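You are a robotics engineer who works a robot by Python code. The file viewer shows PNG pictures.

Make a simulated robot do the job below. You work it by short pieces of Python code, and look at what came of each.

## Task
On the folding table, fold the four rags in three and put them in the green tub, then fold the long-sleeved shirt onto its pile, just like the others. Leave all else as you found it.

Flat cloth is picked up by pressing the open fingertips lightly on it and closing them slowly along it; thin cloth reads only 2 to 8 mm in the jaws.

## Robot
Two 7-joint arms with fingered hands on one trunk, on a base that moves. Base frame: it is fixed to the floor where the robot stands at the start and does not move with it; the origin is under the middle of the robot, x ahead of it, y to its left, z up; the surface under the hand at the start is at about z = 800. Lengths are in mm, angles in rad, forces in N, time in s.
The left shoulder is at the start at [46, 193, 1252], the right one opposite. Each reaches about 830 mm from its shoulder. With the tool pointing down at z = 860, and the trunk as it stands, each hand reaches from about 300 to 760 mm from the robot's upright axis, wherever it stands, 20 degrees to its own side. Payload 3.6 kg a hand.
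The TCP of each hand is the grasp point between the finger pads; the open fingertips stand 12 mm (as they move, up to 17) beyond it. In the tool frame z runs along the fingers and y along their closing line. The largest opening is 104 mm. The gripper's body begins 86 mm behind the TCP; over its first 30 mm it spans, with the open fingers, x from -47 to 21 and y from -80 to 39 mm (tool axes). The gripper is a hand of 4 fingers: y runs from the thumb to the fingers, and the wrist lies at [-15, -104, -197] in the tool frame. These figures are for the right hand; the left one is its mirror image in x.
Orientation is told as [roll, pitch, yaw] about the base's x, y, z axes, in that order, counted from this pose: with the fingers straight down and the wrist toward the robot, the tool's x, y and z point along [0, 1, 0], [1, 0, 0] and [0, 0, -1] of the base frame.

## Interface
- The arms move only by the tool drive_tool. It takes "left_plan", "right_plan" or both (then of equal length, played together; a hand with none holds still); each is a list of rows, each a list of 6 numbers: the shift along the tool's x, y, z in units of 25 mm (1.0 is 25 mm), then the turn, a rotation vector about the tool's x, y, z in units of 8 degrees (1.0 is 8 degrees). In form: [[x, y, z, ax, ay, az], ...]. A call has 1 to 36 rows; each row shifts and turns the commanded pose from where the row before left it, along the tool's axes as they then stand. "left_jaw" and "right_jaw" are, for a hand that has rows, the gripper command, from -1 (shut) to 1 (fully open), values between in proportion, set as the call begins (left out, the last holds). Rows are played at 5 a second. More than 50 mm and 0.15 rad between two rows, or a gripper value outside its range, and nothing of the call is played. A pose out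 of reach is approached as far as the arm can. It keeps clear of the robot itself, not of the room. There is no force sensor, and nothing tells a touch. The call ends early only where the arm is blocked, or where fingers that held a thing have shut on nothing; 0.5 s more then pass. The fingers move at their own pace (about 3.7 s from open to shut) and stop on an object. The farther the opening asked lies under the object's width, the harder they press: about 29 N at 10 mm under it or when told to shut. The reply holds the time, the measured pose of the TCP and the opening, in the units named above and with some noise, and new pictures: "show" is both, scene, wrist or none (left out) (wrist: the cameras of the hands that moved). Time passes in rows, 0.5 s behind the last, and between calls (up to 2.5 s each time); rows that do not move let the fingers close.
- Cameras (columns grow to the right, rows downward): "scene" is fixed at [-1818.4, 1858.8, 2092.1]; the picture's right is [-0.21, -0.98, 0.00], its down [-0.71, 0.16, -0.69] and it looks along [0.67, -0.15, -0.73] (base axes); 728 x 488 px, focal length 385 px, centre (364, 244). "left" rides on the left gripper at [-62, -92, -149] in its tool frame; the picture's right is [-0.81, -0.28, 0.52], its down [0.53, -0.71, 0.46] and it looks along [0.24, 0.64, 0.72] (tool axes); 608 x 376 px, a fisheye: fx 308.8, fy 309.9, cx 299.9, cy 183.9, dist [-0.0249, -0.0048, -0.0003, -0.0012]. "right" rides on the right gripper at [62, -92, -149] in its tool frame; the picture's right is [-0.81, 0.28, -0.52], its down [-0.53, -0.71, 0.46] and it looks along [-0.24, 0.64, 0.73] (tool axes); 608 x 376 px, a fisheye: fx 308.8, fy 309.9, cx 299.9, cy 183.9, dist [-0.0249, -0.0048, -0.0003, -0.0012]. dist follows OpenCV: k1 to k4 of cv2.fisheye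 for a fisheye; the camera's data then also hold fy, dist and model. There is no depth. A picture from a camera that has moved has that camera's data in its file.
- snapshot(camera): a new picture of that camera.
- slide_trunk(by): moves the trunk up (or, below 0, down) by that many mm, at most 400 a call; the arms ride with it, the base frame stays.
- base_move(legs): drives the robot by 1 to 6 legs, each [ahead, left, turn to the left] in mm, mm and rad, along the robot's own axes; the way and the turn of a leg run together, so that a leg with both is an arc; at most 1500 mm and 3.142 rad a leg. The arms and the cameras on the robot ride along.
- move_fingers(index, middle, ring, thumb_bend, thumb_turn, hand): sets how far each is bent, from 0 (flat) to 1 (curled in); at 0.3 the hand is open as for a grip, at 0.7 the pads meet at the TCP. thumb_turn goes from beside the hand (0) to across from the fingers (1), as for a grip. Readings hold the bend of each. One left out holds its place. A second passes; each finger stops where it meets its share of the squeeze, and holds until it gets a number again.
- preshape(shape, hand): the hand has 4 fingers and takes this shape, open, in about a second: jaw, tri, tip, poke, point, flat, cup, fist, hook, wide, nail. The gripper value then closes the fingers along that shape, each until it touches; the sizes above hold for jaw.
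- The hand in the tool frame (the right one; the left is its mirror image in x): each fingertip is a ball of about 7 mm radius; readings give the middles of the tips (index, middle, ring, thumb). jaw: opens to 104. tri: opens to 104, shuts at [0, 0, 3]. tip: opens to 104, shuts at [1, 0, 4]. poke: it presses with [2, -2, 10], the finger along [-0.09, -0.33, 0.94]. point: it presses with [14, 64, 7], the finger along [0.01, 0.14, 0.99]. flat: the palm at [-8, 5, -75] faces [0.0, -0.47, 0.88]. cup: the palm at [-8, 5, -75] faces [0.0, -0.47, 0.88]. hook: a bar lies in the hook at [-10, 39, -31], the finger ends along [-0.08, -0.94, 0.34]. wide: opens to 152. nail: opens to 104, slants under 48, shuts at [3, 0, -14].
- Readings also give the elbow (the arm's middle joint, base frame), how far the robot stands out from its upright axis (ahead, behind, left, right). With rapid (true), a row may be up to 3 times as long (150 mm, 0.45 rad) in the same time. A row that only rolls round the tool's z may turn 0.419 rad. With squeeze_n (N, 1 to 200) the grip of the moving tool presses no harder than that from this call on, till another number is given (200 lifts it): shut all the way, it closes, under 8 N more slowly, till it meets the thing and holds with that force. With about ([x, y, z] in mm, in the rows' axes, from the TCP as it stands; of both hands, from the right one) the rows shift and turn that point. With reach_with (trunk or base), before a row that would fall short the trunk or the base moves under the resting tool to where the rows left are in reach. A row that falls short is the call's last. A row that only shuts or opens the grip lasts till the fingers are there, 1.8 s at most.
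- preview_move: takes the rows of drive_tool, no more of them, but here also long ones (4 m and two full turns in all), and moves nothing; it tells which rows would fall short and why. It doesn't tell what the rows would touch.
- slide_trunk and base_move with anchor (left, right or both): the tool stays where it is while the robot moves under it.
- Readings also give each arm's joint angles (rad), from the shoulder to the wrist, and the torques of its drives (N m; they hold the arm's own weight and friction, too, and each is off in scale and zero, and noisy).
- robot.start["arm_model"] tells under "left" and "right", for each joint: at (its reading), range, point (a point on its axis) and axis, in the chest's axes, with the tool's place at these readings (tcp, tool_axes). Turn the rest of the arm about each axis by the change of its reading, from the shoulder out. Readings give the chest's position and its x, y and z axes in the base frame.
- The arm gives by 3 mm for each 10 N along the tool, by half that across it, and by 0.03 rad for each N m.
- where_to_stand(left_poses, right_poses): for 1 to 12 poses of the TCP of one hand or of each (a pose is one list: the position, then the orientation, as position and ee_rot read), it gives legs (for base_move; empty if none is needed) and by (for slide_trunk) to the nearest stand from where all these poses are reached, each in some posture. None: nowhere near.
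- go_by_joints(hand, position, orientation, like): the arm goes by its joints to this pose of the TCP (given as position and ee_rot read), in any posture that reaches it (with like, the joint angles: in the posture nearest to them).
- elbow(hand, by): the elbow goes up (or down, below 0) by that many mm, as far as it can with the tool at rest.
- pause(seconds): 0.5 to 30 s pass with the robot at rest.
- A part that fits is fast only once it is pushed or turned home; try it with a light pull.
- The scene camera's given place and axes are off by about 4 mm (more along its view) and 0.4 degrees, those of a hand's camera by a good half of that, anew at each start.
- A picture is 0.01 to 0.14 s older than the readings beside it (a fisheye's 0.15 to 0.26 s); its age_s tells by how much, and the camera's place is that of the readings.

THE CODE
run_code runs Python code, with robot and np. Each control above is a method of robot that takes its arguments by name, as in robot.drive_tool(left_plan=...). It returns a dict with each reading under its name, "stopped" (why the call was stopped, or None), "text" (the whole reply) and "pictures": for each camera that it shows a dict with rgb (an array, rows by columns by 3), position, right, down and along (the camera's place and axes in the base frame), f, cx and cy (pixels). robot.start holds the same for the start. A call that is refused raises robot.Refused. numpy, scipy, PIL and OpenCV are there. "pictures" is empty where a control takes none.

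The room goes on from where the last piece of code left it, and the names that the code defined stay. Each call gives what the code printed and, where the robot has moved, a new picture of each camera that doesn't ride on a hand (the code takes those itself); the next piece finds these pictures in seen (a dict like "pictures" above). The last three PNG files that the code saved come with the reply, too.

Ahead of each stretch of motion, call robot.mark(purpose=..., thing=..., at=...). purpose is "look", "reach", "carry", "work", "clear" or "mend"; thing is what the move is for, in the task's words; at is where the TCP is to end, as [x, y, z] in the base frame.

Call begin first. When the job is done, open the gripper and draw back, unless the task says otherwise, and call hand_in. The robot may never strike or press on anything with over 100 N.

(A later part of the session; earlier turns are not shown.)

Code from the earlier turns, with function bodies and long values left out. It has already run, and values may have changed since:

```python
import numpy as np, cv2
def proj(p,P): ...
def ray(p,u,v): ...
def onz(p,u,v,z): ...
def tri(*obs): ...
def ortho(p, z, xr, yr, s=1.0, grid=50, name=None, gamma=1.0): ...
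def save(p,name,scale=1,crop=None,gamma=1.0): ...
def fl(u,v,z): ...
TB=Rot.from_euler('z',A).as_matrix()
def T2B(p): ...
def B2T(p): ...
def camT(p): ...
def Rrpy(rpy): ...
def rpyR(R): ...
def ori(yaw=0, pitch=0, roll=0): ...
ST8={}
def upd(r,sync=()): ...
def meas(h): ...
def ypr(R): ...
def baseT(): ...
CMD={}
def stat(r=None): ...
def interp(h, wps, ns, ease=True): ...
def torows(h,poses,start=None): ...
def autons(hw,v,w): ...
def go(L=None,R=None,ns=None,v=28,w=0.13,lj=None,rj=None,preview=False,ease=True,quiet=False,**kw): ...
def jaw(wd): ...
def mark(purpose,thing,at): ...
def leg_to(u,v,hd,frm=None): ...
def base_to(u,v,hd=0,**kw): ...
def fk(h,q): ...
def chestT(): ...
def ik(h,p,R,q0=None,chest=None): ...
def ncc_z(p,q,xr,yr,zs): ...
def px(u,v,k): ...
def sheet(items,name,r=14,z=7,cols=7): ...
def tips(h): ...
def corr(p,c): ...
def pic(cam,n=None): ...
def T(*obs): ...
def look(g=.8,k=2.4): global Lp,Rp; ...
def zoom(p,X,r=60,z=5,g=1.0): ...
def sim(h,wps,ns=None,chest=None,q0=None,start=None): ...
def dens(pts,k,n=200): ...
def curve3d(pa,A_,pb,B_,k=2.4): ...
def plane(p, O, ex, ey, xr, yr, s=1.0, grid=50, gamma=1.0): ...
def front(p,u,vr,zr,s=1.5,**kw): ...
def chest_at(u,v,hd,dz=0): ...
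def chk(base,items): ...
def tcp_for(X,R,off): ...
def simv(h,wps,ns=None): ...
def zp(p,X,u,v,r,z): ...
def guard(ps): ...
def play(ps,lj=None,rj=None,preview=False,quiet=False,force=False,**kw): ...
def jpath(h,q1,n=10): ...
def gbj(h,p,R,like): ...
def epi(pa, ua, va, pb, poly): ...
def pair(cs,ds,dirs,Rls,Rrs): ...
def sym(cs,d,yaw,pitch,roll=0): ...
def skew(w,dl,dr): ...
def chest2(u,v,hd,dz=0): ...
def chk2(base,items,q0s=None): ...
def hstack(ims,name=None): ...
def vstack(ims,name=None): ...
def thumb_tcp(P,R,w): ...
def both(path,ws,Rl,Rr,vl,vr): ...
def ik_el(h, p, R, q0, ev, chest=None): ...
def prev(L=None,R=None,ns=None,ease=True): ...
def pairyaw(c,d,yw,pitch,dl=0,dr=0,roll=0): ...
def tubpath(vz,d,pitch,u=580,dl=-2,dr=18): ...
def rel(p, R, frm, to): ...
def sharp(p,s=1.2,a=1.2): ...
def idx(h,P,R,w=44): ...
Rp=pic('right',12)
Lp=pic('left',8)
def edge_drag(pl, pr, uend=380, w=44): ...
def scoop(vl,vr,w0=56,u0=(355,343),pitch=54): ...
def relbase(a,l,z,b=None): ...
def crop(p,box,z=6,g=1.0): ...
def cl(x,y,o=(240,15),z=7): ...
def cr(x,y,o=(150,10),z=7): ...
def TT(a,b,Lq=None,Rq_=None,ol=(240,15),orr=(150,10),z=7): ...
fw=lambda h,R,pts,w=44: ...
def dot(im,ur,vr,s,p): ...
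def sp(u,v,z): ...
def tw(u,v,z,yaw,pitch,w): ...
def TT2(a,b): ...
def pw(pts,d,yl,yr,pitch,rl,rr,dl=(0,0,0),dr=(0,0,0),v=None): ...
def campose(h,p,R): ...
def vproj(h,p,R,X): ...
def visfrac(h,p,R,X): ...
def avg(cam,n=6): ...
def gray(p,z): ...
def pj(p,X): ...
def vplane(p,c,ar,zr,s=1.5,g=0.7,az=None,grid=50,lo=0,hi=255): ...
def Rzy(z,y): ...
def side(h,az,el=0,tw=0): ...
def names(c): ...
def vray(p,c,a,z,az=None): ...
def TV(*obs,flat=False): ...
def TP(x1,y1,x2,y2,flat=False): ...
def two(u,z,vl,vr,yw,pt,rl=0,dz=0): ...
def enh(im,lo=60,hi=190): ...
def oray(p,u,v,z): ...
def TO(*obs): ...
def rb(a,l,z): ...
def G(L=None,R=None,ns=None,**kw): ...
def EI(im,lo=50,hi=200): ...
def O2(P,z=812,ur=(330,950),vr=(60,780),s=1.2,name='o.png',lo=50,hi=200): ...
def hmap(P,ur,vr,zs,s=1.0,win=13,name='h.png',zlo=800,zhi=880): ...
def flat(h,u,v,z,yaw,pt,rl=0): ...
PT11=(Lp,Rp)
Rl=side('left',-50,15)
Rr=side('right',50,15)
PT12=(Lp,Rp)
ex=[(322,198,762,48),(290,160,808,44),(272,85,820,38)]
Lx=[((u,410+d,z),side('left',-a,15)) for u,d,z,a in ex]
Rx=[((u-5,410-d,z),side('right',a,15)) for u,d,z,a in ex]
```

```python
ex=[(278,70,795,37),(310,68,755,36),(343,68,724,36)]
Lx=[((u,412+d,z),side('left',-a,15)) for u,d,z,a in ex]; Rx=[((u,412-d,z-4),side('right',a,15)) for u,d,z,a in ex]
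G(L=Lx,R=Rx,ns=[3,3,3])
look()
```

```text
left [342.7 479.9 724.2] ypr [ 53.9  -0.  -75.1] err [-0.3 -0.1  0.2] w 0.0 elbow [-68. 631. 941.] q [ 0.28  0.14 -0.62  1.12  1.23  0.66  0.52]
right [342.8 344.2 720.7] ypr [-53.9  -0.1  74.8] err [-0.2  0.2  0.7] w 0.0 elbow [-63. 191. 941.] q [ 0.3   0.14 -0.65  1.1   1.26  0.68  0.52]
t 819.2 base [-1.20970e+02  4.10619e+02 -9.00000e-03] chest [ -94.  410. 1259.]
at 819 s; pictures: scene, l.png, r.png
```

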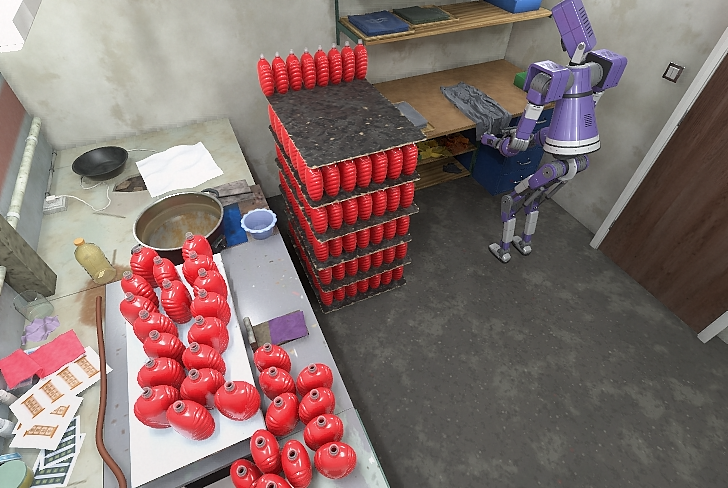

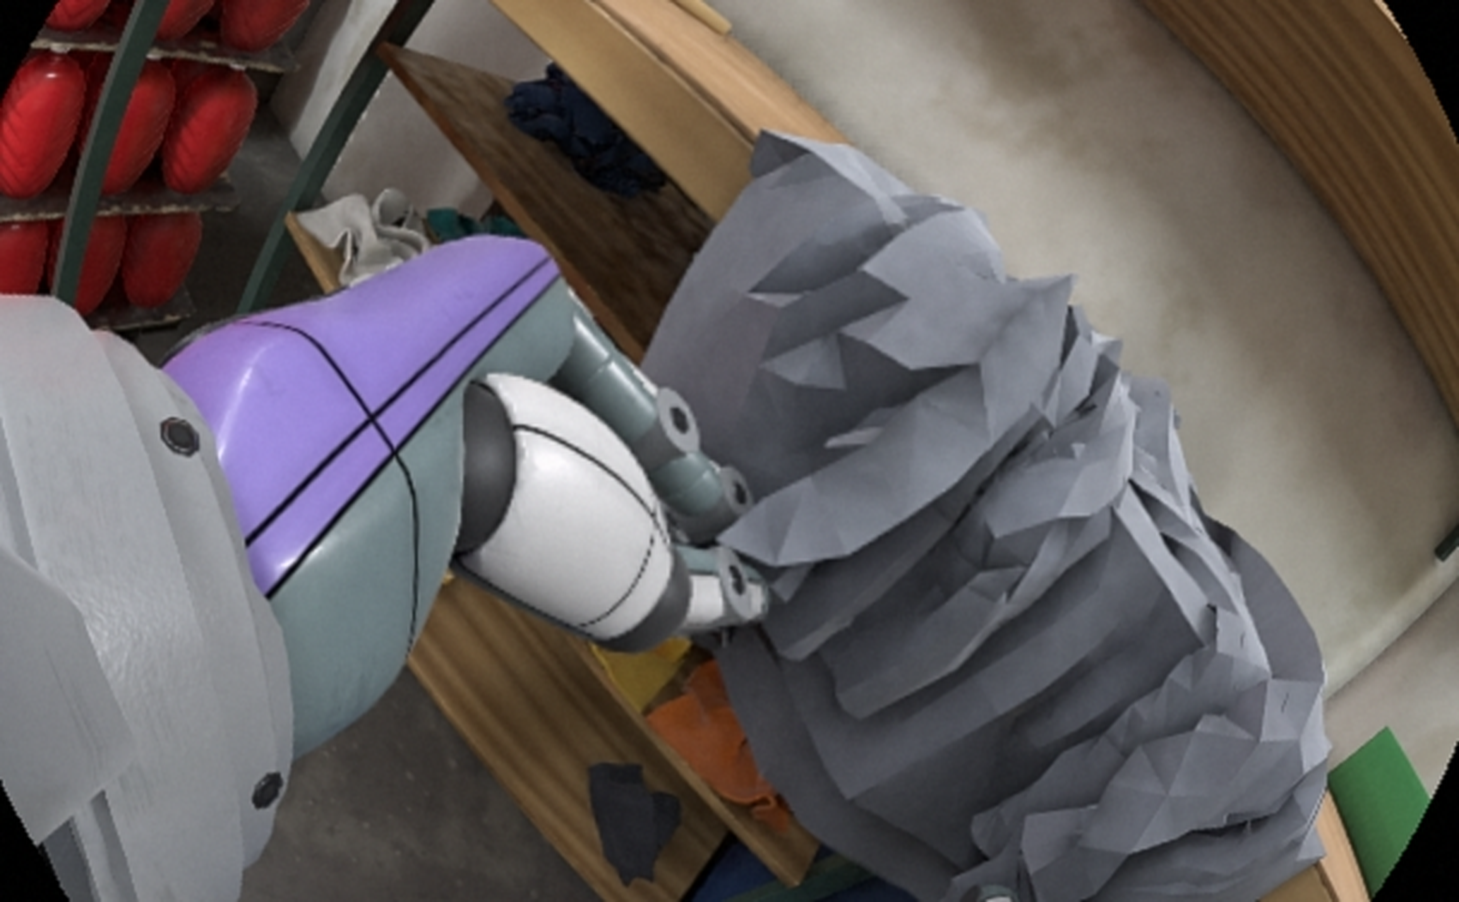

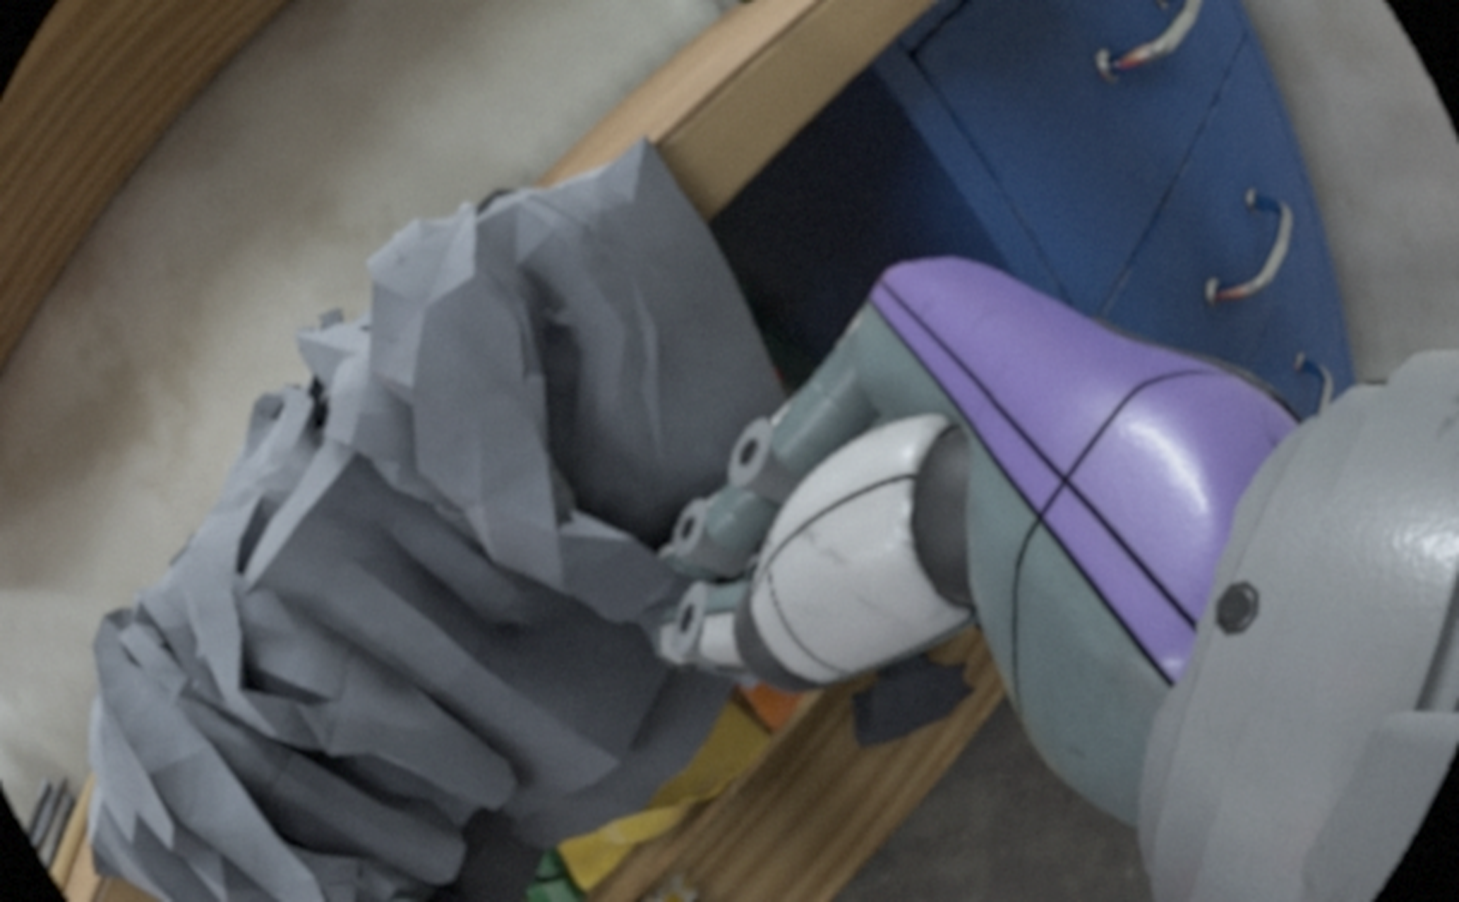

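```python
mark('clear','long-sleeved shirt',(290,620,900))
Rl=side('left',-36,15); Rr=side('right',36,15)
G(L=[((343,479,722),Rl)],R=[((343,345,718),Rr)],ns=[5],lj=jaw(30),rj=jaw(30),ease=False,quiet=True)
Lq,Rq=two(310,930,610,215,28,28,0)
Lw=[((300,497,718),Rl),((265,560,800),side('left',-34,35)),Lq]
Rw=[((300,327,714),Rr),((265,264,800),side('right',34,35)),Rq]
G(L=Lw,R=Rw,ns=[4,5,12],lj=jaw(44),rj=jaw(44))
look()
PT13=(Lp,Rp)
hstack([EI(vplane(p,(360,412),(-290,290),(620,880),1.6,0.8,az=0),20,210) for p in PT13],'v.png')
```

```text
left [309.  610.5 929.7] ypr [-28.1  28.   -0.3] err [-1.   0.5 -0.3] w 42.9 elbow [ -32.  902. 1168.] q [ 0.59  1.35 -0.9   2.22  2.86  0.37 -1.72]
right [310.2 215.1 930.5] ypr [27.9 28.1  0.2] err [0.2 0.1 0.5] w 43.7 elbow [ -28.  -80. 1167.] q [ 0.71  1.34 -1.02  2.22  2.86  0.4  -1.72]
t 826.7 base [-1.20970e+02  4.10619e+02 -9.00000e-03] chest [ -94.  410. 1258.]
at 827 s; pictures: scene, l.png, r.png, v.png
```

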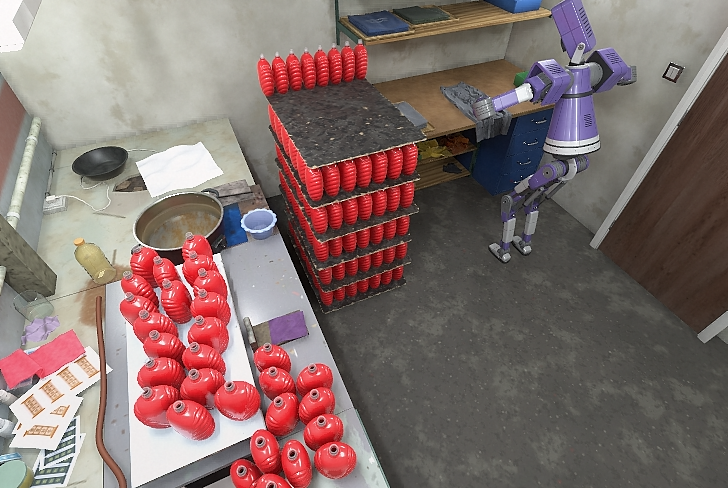

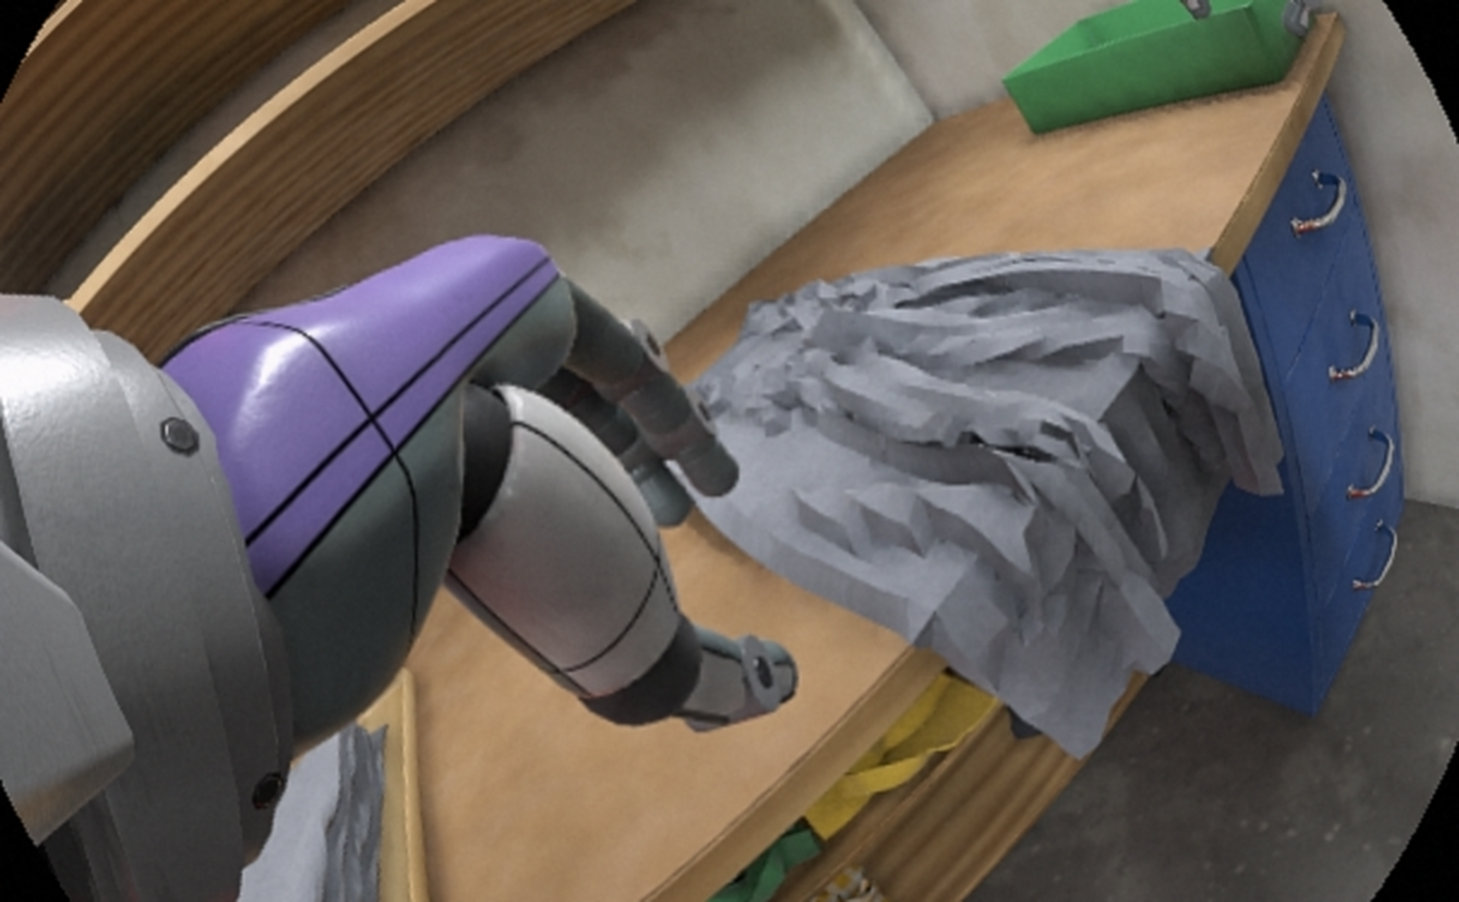

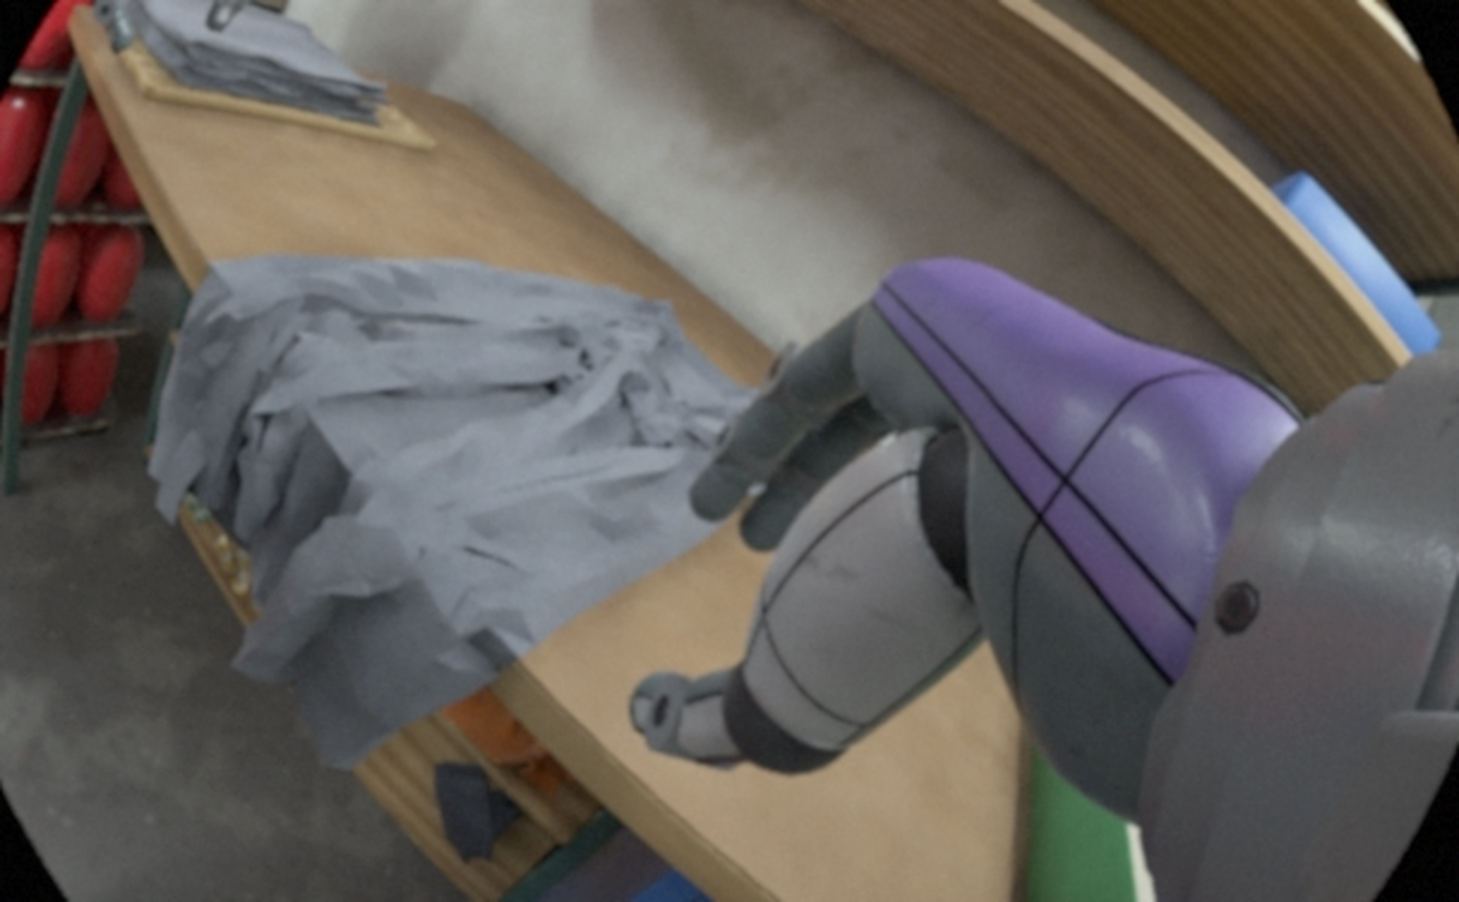

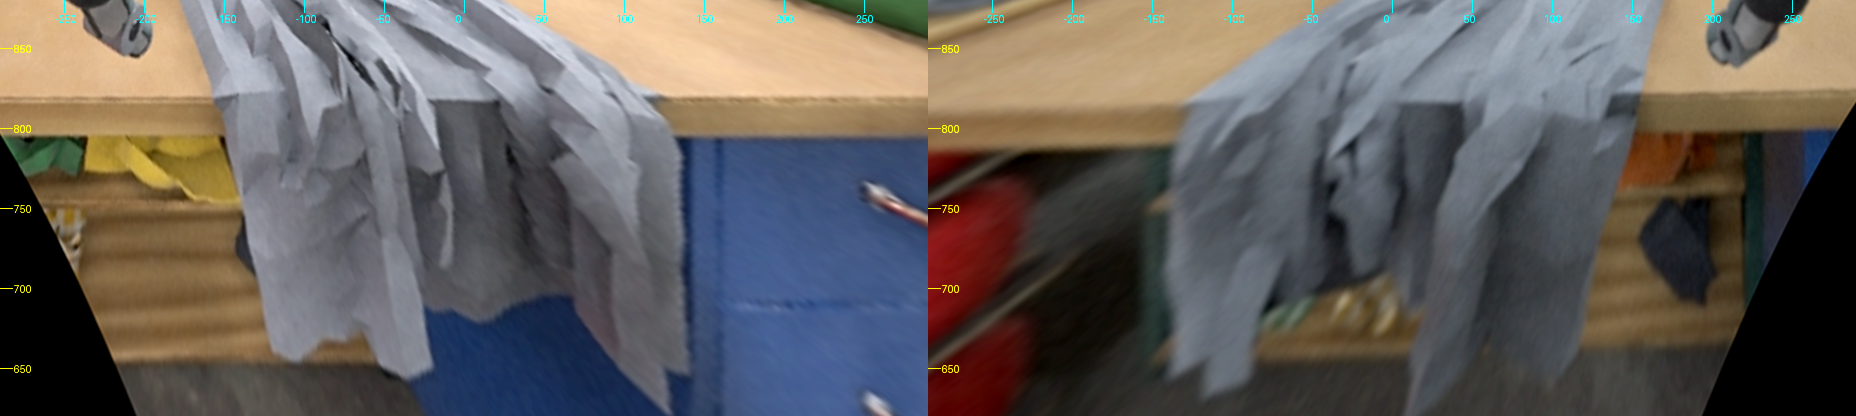

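```python
am=robot.start['arm_model']['right']; print(np.round(am['range'],2))
mark('reach','long-sleeved shirt (shoulders)',(870,500,815))
Lq,Rq=two(380,1010,600,225,25,20,5)
G(L=[Lq],R=[Rq],ns=[5])
base_to(124,412,0)
look()
PT14=(Lp,Rp)
O2((Lp,Rp),815,(450,980),(150,680),1.7,lo=30,hi=190)
```

```text
[[-1.15  2.97]
 [-0.4   2.57]
 [-2.57  2.57]
 [ 0.03  2.51]
 [-2.86  2.86]
 [-2.01  2.01]
 [-3.    3.  ]]
Traceback (most recent call last):
  File "code341", line 4, in <module>
    G(L=[Lq],R=[Rq],ns=[5])
    ~^^^^^^^^^^^^^^^^^^^^^^
  File "code276", line 5, in G
    if not pv.startswith('every'): raise RuntimeError(pv[:500])
                                   ^^^^^^^^^^^^^^^^^^^^^^^^^^^^
RuntimeError: left hand would fall short: row 3, 4, 5 (row 3: joint 3, 5 at its end (1 is at the shoulder); short by 10.0 mm and 0.017 rad; another posture of the arm reaches the last pose; with reach_with the robot looks for a place from which the rows are in reach)
right hand would fall short: row 3, 4, 5 (row 3: joint 3, 5 at its end (1 is at the shoulder); short by 11.0 mm and 0.017 rad; another posture of the arm reaches the last pose; with reach_with the robot looks for a place from which the rows are i
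at 827 s; pictures: scene
```

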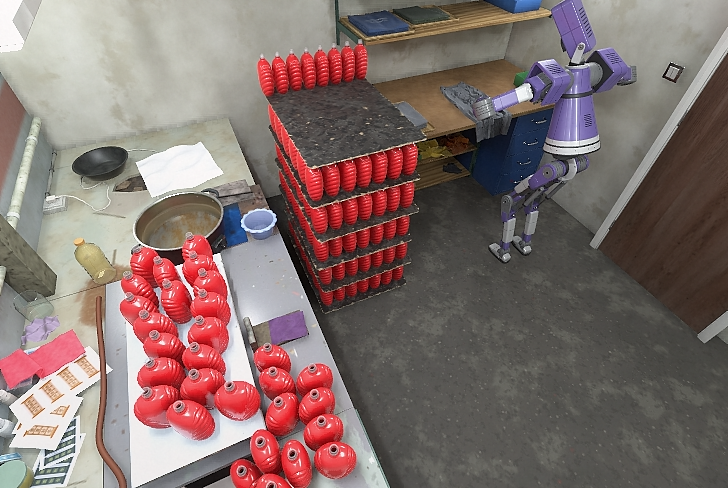

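```python
print(TB, type(CMD), CMD.keys() if hasattr(CMD,'keys') else CMD, type(ST8))
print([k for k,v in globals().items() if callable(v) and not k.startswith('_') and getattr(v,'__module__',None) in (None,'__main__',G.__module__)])
import dis
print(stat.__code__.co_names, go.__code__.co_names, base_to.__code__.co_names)
```

```text
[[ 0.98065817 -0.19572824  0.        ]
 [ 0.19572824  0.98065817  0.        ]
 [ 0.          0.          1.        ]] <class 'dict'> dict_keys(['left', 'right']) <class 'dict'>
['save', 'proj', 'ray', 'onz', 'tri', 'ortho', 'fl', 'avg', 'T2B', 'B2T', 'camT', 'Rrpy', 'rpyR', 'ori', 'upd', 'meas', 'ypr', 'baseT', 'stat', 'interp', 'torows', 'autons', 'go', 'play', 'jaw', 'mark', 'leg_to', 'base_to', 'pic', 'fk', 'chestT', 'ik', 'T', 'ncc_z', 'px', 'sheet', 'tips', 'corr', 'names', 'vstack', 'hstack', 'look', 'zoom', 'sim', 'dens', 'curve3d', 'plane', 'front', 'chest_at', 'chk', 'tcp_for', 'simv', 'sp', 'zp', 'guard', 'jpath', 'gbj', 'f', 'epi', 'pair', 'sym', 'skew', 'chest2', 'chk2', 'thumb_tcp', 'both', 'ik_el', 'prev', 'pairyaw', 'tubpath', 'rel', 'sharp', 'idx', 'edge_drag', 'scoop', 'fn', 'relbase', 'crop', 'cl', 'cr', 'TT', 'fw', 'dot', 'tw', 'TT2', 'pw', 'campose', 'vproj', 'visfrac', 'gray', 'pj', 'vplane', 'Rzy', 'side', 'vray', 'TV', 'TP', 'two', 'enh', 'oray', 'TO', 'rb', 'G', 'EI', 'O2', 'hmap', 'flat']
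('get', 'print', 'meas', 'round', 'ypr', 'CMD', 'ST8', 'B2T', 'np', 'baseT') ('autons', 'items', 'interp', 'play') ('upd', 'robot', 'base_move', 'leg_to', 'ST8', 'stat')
at 827 s; pictures: none, as the robot has not moved
```

```python
Lq,Rq=two(380,1010,600,225,25,20,5)
like=[0.75,0.95,-0.5,2.2,0.55,-0.95,0.45]
qs={}
for h,w in (('left',Lq),('right',Rq)):
    r=ik(h,np.array(w[0],float),w[1],q0=like); q=r[0] if isinstance(r,tuple) else r
    qs[h]=q; print(h,np.round(q,2)); jpath(h,q,8)
```

```text
left [ 0.73  1.   -0.49  2.21  0.63 -0.96  0.47]
0.0 [310. 611. 930.] [-28.1  28.   -0.2] [ -32.  902. 1168.]
0.1 [316. 564. 975.] [-34.   37.6  -4.9] [ -26.  898. 1158.]
0.2 [ 307.  527. 1004.] [-41.9  42.4  -7.1] [ -20.  894. 1147.]
0.4 [ 294.  505. 1016.] [-50.   42.2  -7. ] [ -14.  889. 1137.]
0.5 [ 286.  497. 1013.] [-55.3  37.7  -5.7] [  -8.  883. 1127.]
0.6 [ 292.  504. 1002.] [-55.7  30.9  -3.9] [-1.000e+00  8.770e+02  1.118e+03]
0.8 [312. 525. 994.] [-50.6  24.   -1.4] [   6.  871. 1109.]
0.9 [344. 558. 995.] [-40.1  19.7   2. ] [  13.  864. 1101.]
1.0 [ 380.  600. 1010.] [-25.  20.   5.] [  20.  857. 1093.]
right [ 0.75  0.97 -0.51  2.2   0.62 -0.98  0.46]
0.0 [310. 215. 930.] [27.9 28.   0.2] [ -28.  -80. 1168.]
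0.1 [317. 264. 977.] [34.1 38.   5.1] [ -22.  -76. 1156.]
0.2 [ 306.  302. 1007.] [42.5 43.   7.2] [ -15.  -71. 1146.]
0.4 [ 292.  326. 1020.] [51.  42.9  6.9] [  -9.  -66. 1135.]
0.5 [ 284.  333. 1016.] [56.6 38.5  5.4] [  -3.  -60. 1125.]
0.6 [ 290.  326. 1005.] [57.1 31.5  3.5] [   3.  -53. 1116.]
0.8 [312. 304. 996.] [51.8 24.4  1.1] [  10.  -46. 1106.]
0.9 [344. 270. 996.] [40.8 19.9 -2.2] [  15.  -39. 1097.]
1.0 [ 380.  225. 1010.] [25. 20. -5.] [  21.  -32. 1088.]
at 827 s; pictures: none, as the robot has not moved
```

```python
mark('reach','long-sleeved shirt (shoulders)',(870,500,815))
gbj('left',np.array(Lq[0],float),Lq[1],[float(x) for x in qs['left']])
gbj('right',np.array(Rq[0],float),Rq[1],[float(x) for x in qs['right']])
base_to(124,412,0)
look()
PT14=(Lp,Rp)
O2((Lp,Rp),815,(450,980),(150,680),1.7,lo=30,hi=190)
```

```text
left [ 379.9  600.  1010.7] ypr [-25.1  19.9   4.7] err [-0.1 -0.   0.7] w 42.9 elbow [  19.  856. 1092.] q [ 0.72  0.99 -0.48  2.2   0.64 -0.96  0.45]
right [310.4 215.1 930.5] ypr [27.7 28.1  0.4] err [0.4 0.1 0.5] w 43.7 elbow [ -28.  -80. 1167.] q [ 0.7   1.33 -1.02  2.22  2.86  0.4  -1.71]
t 829.9 base [-1.20970e+02  4.10619e+02 -9.00000e-03] chest [ -94.  410. 1259.]
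left [ 379.7  599.6 1010.3] ypr [-25.2  19.9   4.8] err [-0.3 -0.4  0.3] w 42.9 elbow [  19.  856. 1092.] q [ 0.72  0.99 -0.48  2.2   0.64 -0.96  0.45]
right [ 380.3  225.3 1010.4] ypr [24.8 19.8 -4.8] err [0.3 0.3 0.4] w 43.7 elbow [  21.  -29. 1085.] q [ 0.73  0.95 -0.49  2.2   0.62 -1.    0.44]
t 833.1 base [-1.20970e+02  4.10619e+02 -9.00000e-03] chest [ -94.  410. 1259.]
left [ 630.   607.  1010.1] ypr [-24.6  19.9   4.8] err [0. 0. 0.] w 42.9 elbow [ 266.  859. 1092.] q [ 0.72  0.99 -0.48  2.2   0.64 -0.96  0.45]
right [ 634.4  232.7 1010.2] ypr [25.5 20.  -4.9] err [0. 0. 0.] w 43.7 elbow [ 277.  -25. 1085.] q [ 0.73  0.95 -0.48  2.2   0.62 -0.99  0.44]
t 835.3 base [1.33961e+02 4.12662e+02 6.00000e-03] chest [ 158.  413. 1259.]
at 835 s; pictures: scene, l.png, r.png, o.png
```

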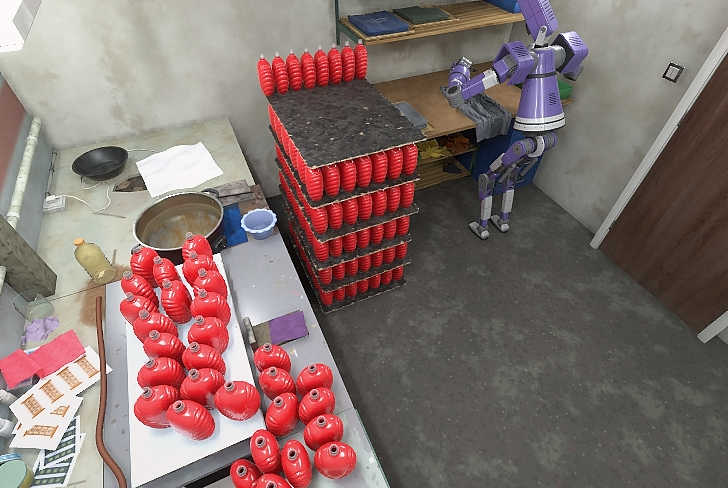

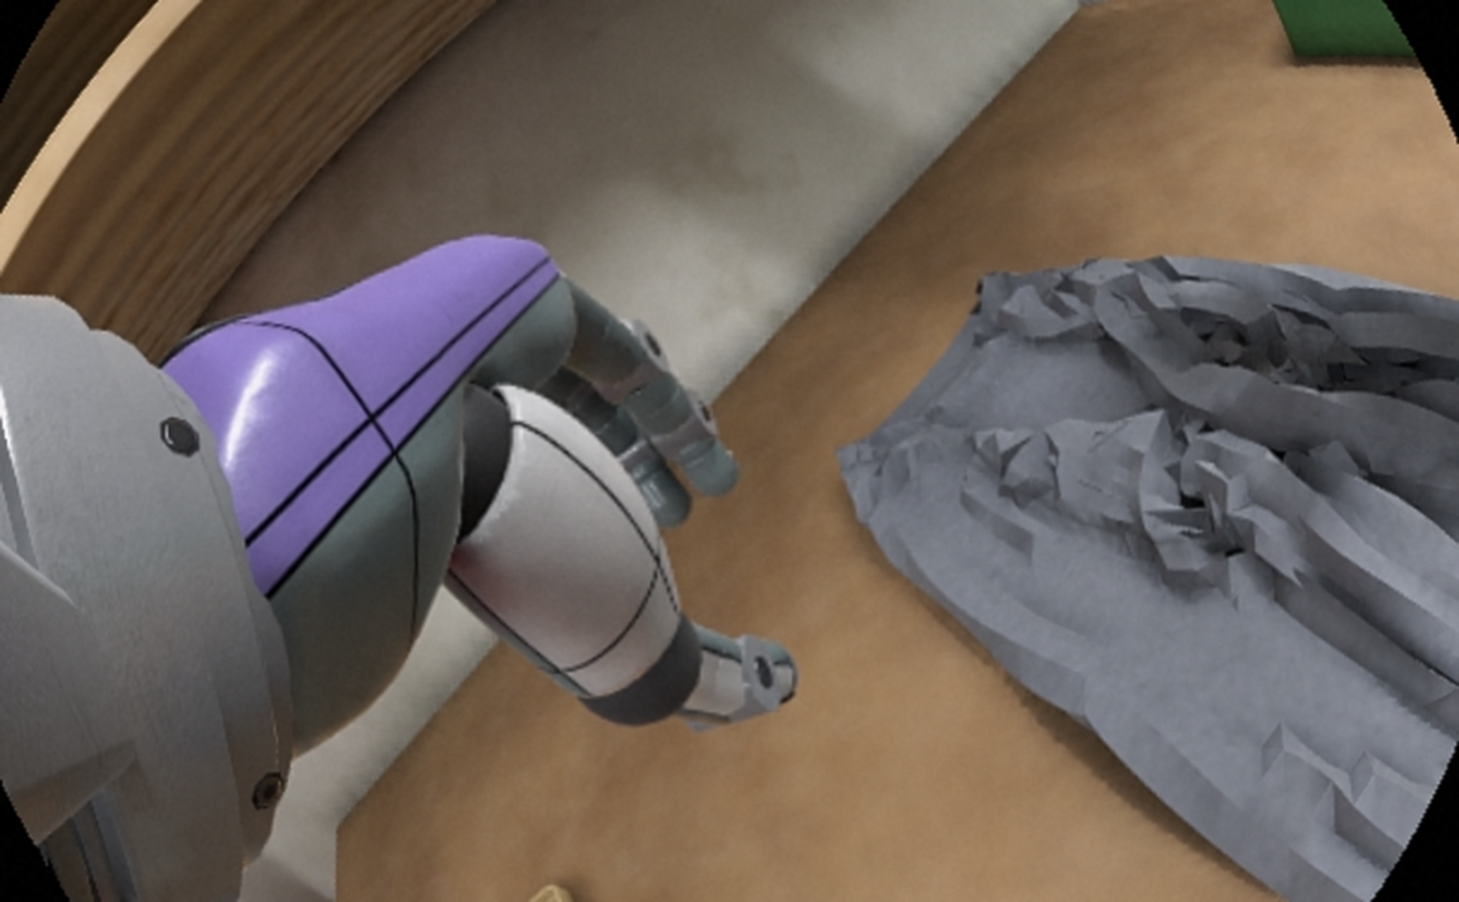

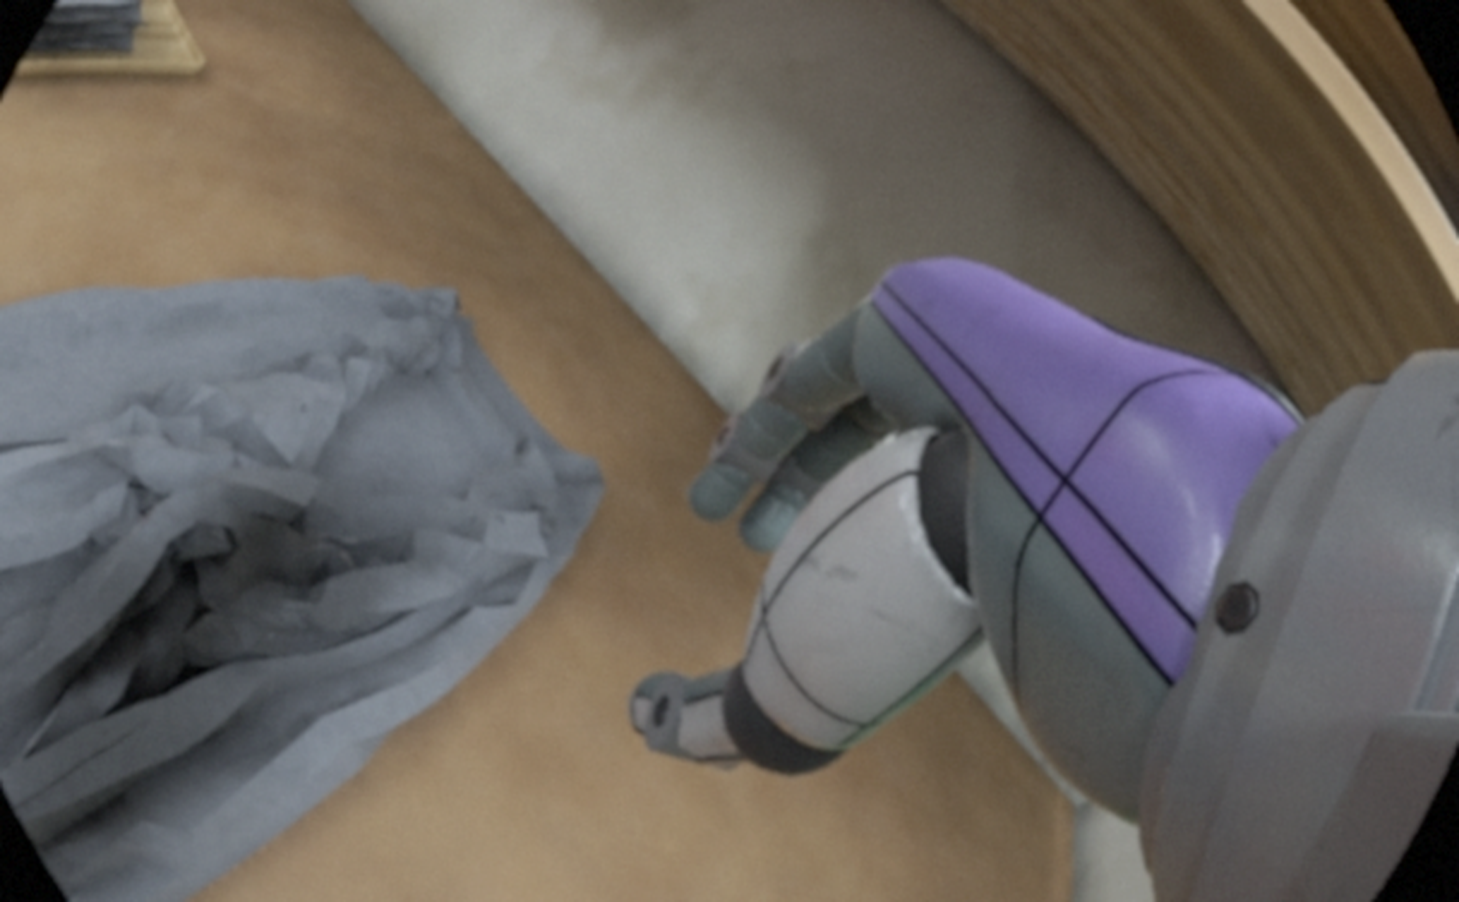

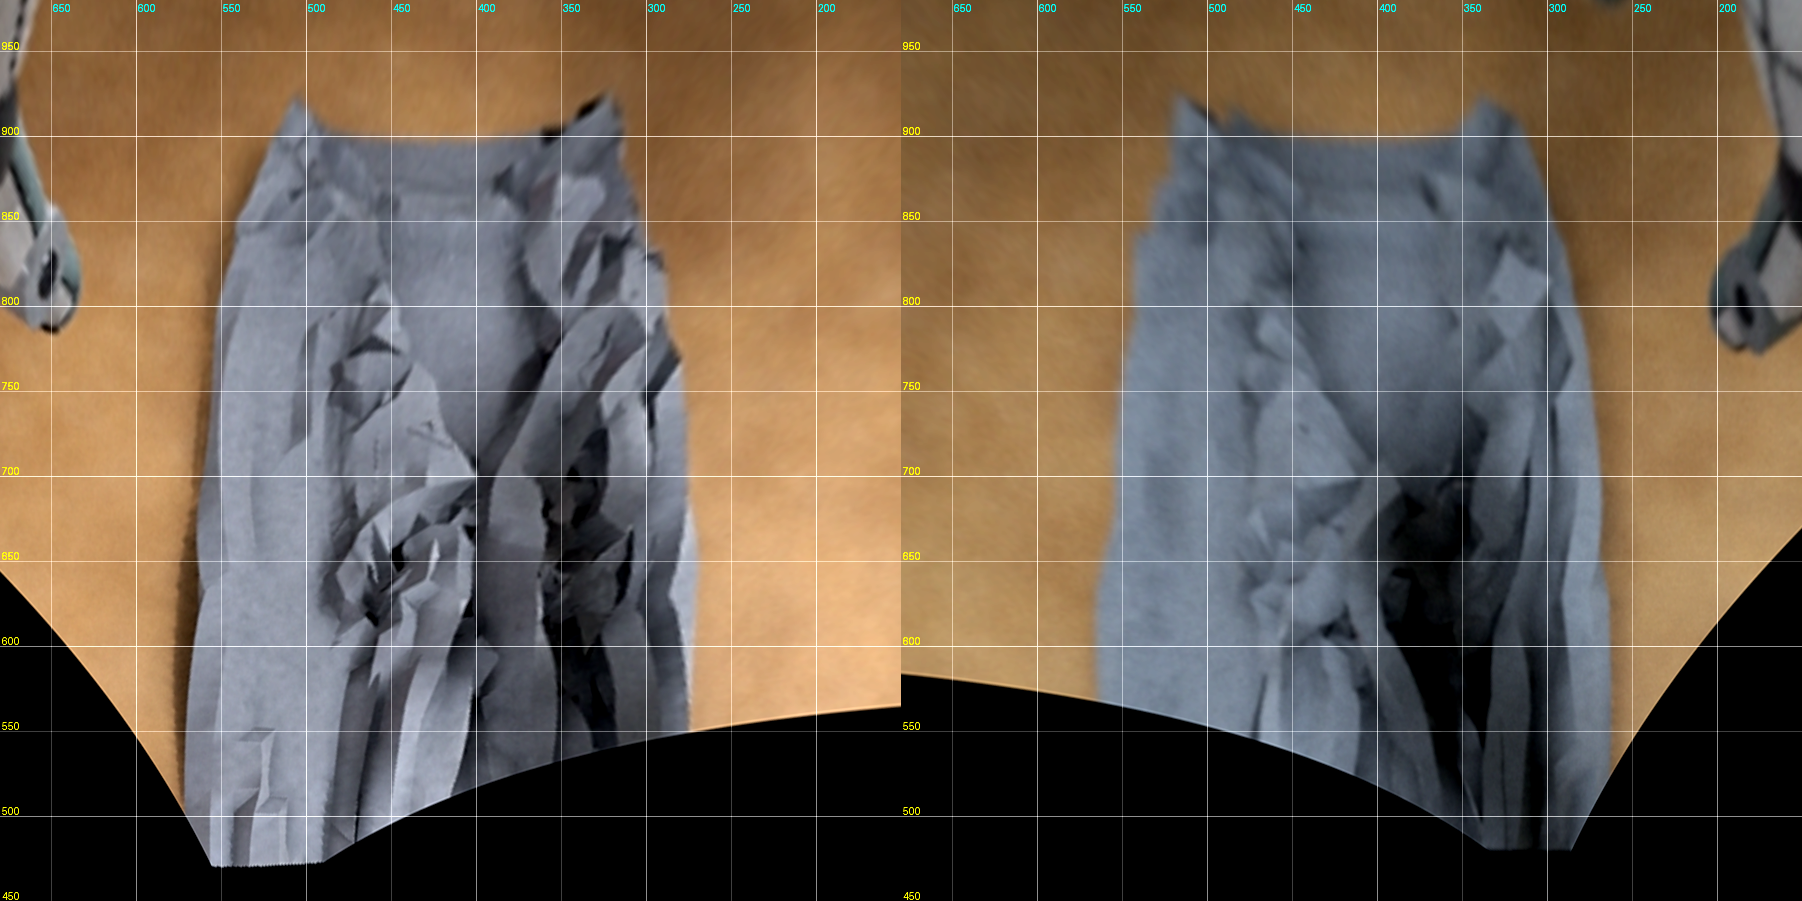

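```python
Sp=avg('scene',6)
save(Sp,'s.png',7,crop=(430,90,570,250),gamma=0.75)
print(T((Lp,838,455,2.4),(Rp,457,290,2.4)), T((Lp,985,275,2.4),(Rp,602,475,2.4)))
print('shelf corner',T((PT11[0],1147,657,2.4),(PT13[0],1143,678,2.4)))
print('mid shelf corner', T((PT12[0],325,85,2.4),(PT11[1],160,435,2.4)))
for z in (100,150,200,250,300,350,400): print(z,onz(PT11[0],1147/2.4,657/2.4,z).round(0), onz(PT12[0],720/2.4,895/2.4,z).round(0), onz(PT12[1],985/2.4,705/2.4,z).round(0))
```

```text
(array([914.7, 509.7, 818.8]), [2.5, 2.5]) (array([912.6, 324.4, 819. ]), [1.4, 1.4])
shelf corner (array([535.9, 341.8, 364.2]), [1.2, 1.2])
mid shelf corner (array([322.6, 672.1, 700.7]), [147.9, 147.9])
100 [705. 204. 100.] [719. 213. 100.] [684. 172. 100.]
150 [672. 230. 150.] [681. 245. 150.] [649. 169. 150.]
200 [640. 256. 200.] [644. 277. 200.] [613. 165. 200.]
250 [607. 282. 250.] [606. 309. 250.] [578. 162. 250.]
300 [575. 308. 300.] [569. 342. 300.] [543. 158. 300.]
350 [543. 335. 350.] [531. 374. 350.] [508. 155. 350.]
400 [510. 361. 400.] [494. 406. 400.] [472. 152. 400.]
at 835 s; pictures: s.png
```

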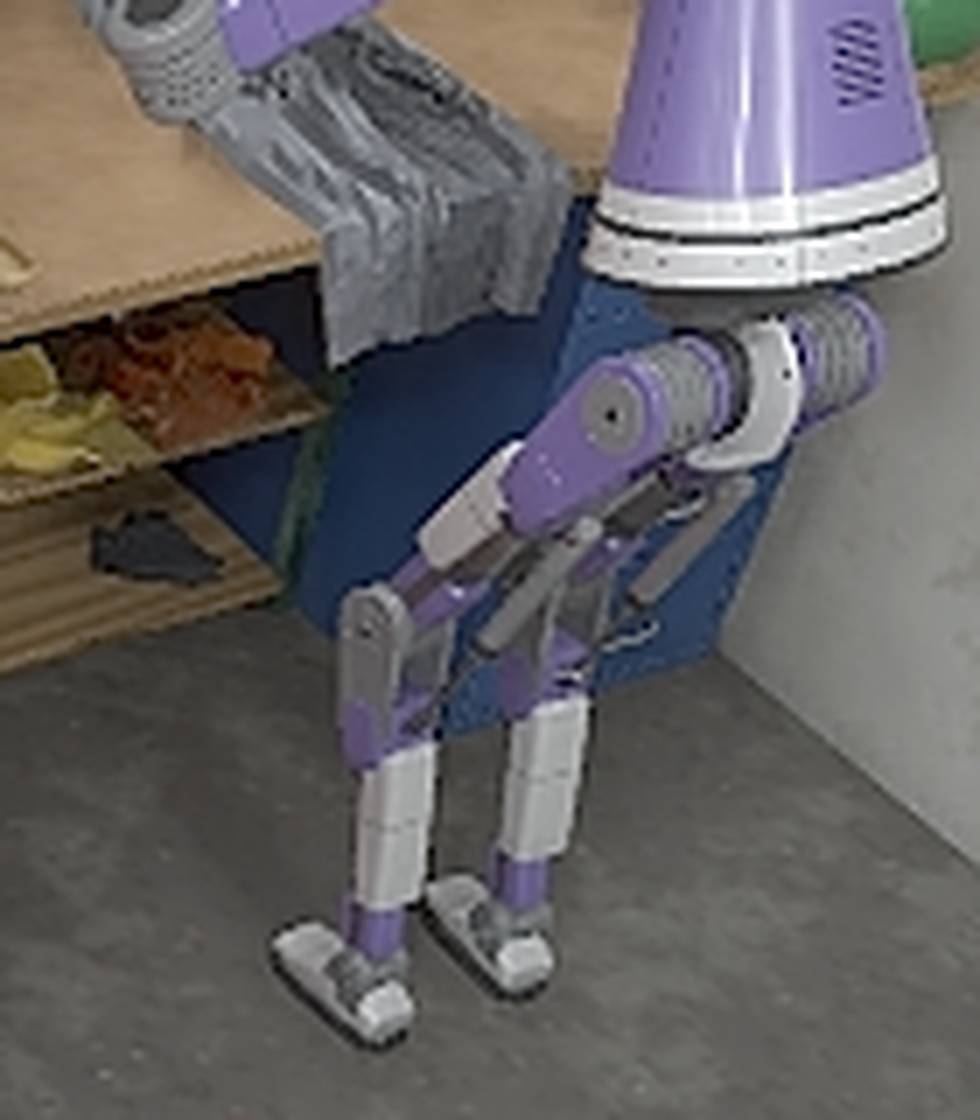

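```python
def sc(x,y): return 430+x/7,90+y/7
toe=onz(Sp,*sc(285,945),20); heel=onz(Sp,*sc(395,1040),0); print('toe',toe.round(0),'heel',heel.round(0), 'R toe',onz(Sp,*sc(440,890),20).round(0))
def onv(p,x,y,v):
    a=onz(p,x,y,0); b=onz(p,x,y,1000); t=(v-a[1])/(b[1]-a[1]); return a+t*(b-a)
for nm,(x,y),v in (('knee',(365,622),565),('knee front',(342,610),565),('hip',(610,415),580),('thigh front',(425,535),550),('thigh front up',(510,450),550),('skirt front',(582,262),470),('skirt front',(582,262),520),('skirt back',(945,240),330)):
    print(nm,onv(Sp,*sc(x,y),v).round(0))
print('low shelf corner',[onz(Sp,*sc(288,592),z).round(0) for z in (150,200,250)])
print('mid shelf corner',[onz(Sp,*sc(332,412),z).round(0) for z in (450,500,550)])
print('drawer corner floor',onz(Sp,*sc(445,738),0).round(0),onz(Sp,*sc(715,655),0).round(0))
```

```text
toe [197. 531.  20.] heel [ 41. 491.   0.] R toe [201. 317.  20.]
knee [182. 565. 485.]
knee front [216. 565. 475.]
hip [-34. 580. 852.]
thigh front [154. 550. 601.]
thigh front up [ 86. 550. 737.]
skirt front [146. 470. 870.]
skirt front [101. 520. 906.]
skirt back [-82. 330. 980.]
low shelf corner [array([600., 279., 150.]), array([548., 328., 200.]), array([496., 376., 250.])]
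mid shelf corner [array([540., 339., 450.]), array([481., 395., 500.]), array([421., 451., 550.])]
drawer corner floor [436. 126.   0.] [ 434. -286.    0.]
at 835 s; pictures: none, as the robot has not moved
```

```python
def LR(u,z,yw,pt,d=81,vc_=416,rl=0): 
    return two(u,z,vc_+d,vc_-d,yw,pt,rl)
for b in (200,210,220):
    chk2((b,413,0,0),[('right',*LR(888,815,18,-4)[1]),('right',*LR(950,935,18,15)[1]),('right',*LR(800,1060,18,25)[1]),('right',*LR(680,1090,18,30)[1])])
```

```text
base (200, 413, 0, 0)
   right (888, 335, 815) [18. -4.  0.] err 12.4 q [ 1.42 -0.08 -0.42  0.19  0.47 -0.68 -0.22] elb [ 530.  258. 1131.] wr [824. 301. 974.]
   right (950, 335, 935) [18. 15.  0.] err 0.0 q [ 1.37  0.02 -0.38  0.61  0.47 -0.71 -0.18] elb [ 525.  226. 1116.] wr [ 851.  287. 1065.]
   right (800, 335, 1060) [18. 25.  0.] err 0.0 q [ 0.91  0.17 -0.29  1.89  0.28 -1.29  0.12] elb [ 434.  175. 1008.] wr [ 681.  281. 1169.]
   right (680, 335, 1090) [18. 30.  0.] err 0.0 q [ 0.67  0.21 -0.28  2.42  0.21 -1.49  0.21] elb [371. 163. 972.] wr [ 553.  278. 1187.]
base (210, 413, 0, 0)
   right (888, 335, 815) [18. -4.  0.] err 2.3 q [ 1.43 -0.07 -0.56  0.2   0.59 -0.69 -0.2 ] elb [ 540.  258. 1131.] wr [833. 302. 973.]
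   right (950, 335, 935) [18. 15.  0.] err 0.0 q [ 1.33  0.08 -0.51  0.74  0.52 -0.74 -0.06] elb [ 528.  209. 1102.] wr [ 851.  287. 1065.]
   right (800, 335, 1060) [18. 25.  0.] err 0.0 q [ 0.93  0.29 -0.39  1.93  0.32 -1.28  0.25] elb [ 444.  143. 1016.] wr [ 681.  281. 1169.]
   right (680, 335, 1090) [18. 30.  0.] err 0.0 q [ 0.7   0.34 -0.36  2.45  0.23 -1.47  0.36] elb [384. 126. 984.] wr [ 553.  278. 1187.]
base (220, 413, 0, 0)
   right (888, 335, 815) [18. -4.  0.] err 0.0 q [ 1.32  0.03 -0.69  0.5   0.61 -0.81 -0.04] elb [ 535.  229. 1097.] wr [835. 302. 973.]
   right (950, 335, 935) [18. 15.  0.] err 0.0 q [ 1.3   0.15 -0.63  0.85  0.55 -0.76  0.05] elb [ 533.  191. 1095.] wr [ 851.  287. 1065.]
   right (800, 335, 1060) [18. 25.  0.] err 0.0 q [ 0.95  0.39 -0.48  1.98  0.35 -1.26  0.37] elb [ 454.  115. 1027.] wr [ 681.  281. 1169.]
   right (680, 335, 1090) [18. 30.  0.] err 0.0 q [ 0.74  0.46 -0.44  2.49  0.24 -1.46  0.49] elb [ 398.   93. 1000.] wr [ 553.  278. 1187.]
at 835 s; pictures: none, as the robot has not moved
```

```python
t0=ST8['time_s']
base_to(222,414,0)
print(ST8['time_s']-t0, ST8['stopped'])
```

```text
left [ 719.6  604.5 1009.9] ypr [-25.   19.9   4.8] err [0. 0. 0.] w 42.9 elbow [ 357.  860. 1092.] q [ 0.72  0.99 -0.48  2.2   0.64 -0.96  0.45]
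right [ 721.2  230.2 1009.9] ypr [25.1 20.  -4.9] err [0. 0. 0.] w 43.7 elbow [ 361.  -24. 1085.] q [ 0.73  0.95 -0.48  2.2   0.62 -0.99  0.44]
t 836.8 base [ 2.18840e+02  4.12852e+02 -2.00000e-03] chest [ 247.  414. 1259.]
1.5 None
at 837 s; pictures: scene
```

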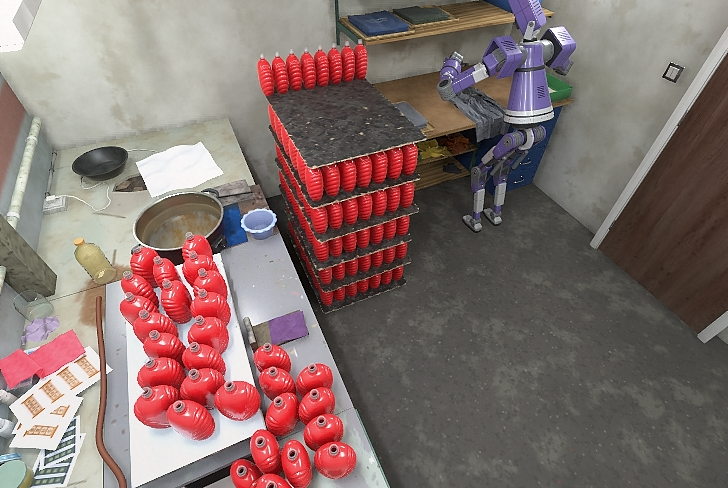

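```python
assert ST8['stopped'] is None
a=LR(860,930,20,4,d=100); b=LR(887,860,18,-4)
G(L=[a[0],b[0]],R=[a[1],b[1]],ns=[6,4],lj=jaw(58),rj=jaw(58))
look()
PT15=(Lp,Rp)
O2((Lp,Rp),815,(780,980),(270,570),2.9,lo=30,hi=190)
print(tips('left').round(0)); print(tips('right').round(0))
```

```text
left [886.6 496.8 860.3] ypr [-18.2  -3.9   0.1] err [-0.4 -0.2  0.3] w 55.6 elbow [ 534.  636. 1093.] q [ 1.3   0.16 -0.8   0.8   0.65 -0.97  0.11]
right [885.8 334.5 860.5] ypr [18.1 -3.9  0. ] err [-1.2 -0.5  0.5] w 55.9 elbow [ 533.  196. 1092.] q [ 1.3   0.15 -0.79  0.8   0.64 -0.98  0.11]
t 839.6 base [ 2.19153e+02  4.12892e+02 -2.00000e-03] chest [ 246.  414. 1259.]
[[919. 480. 854.]
 [924. 496. 853.]
 [930. 511. 858.]
 [852. 508. 859.]]
[[919. 351. 854.]
 [923. 335. 853.]
 [930. 319. 858.]
 [851. 322. 860.]]
at 840 s; pictures: scene, l.png, r.png, o.png
```

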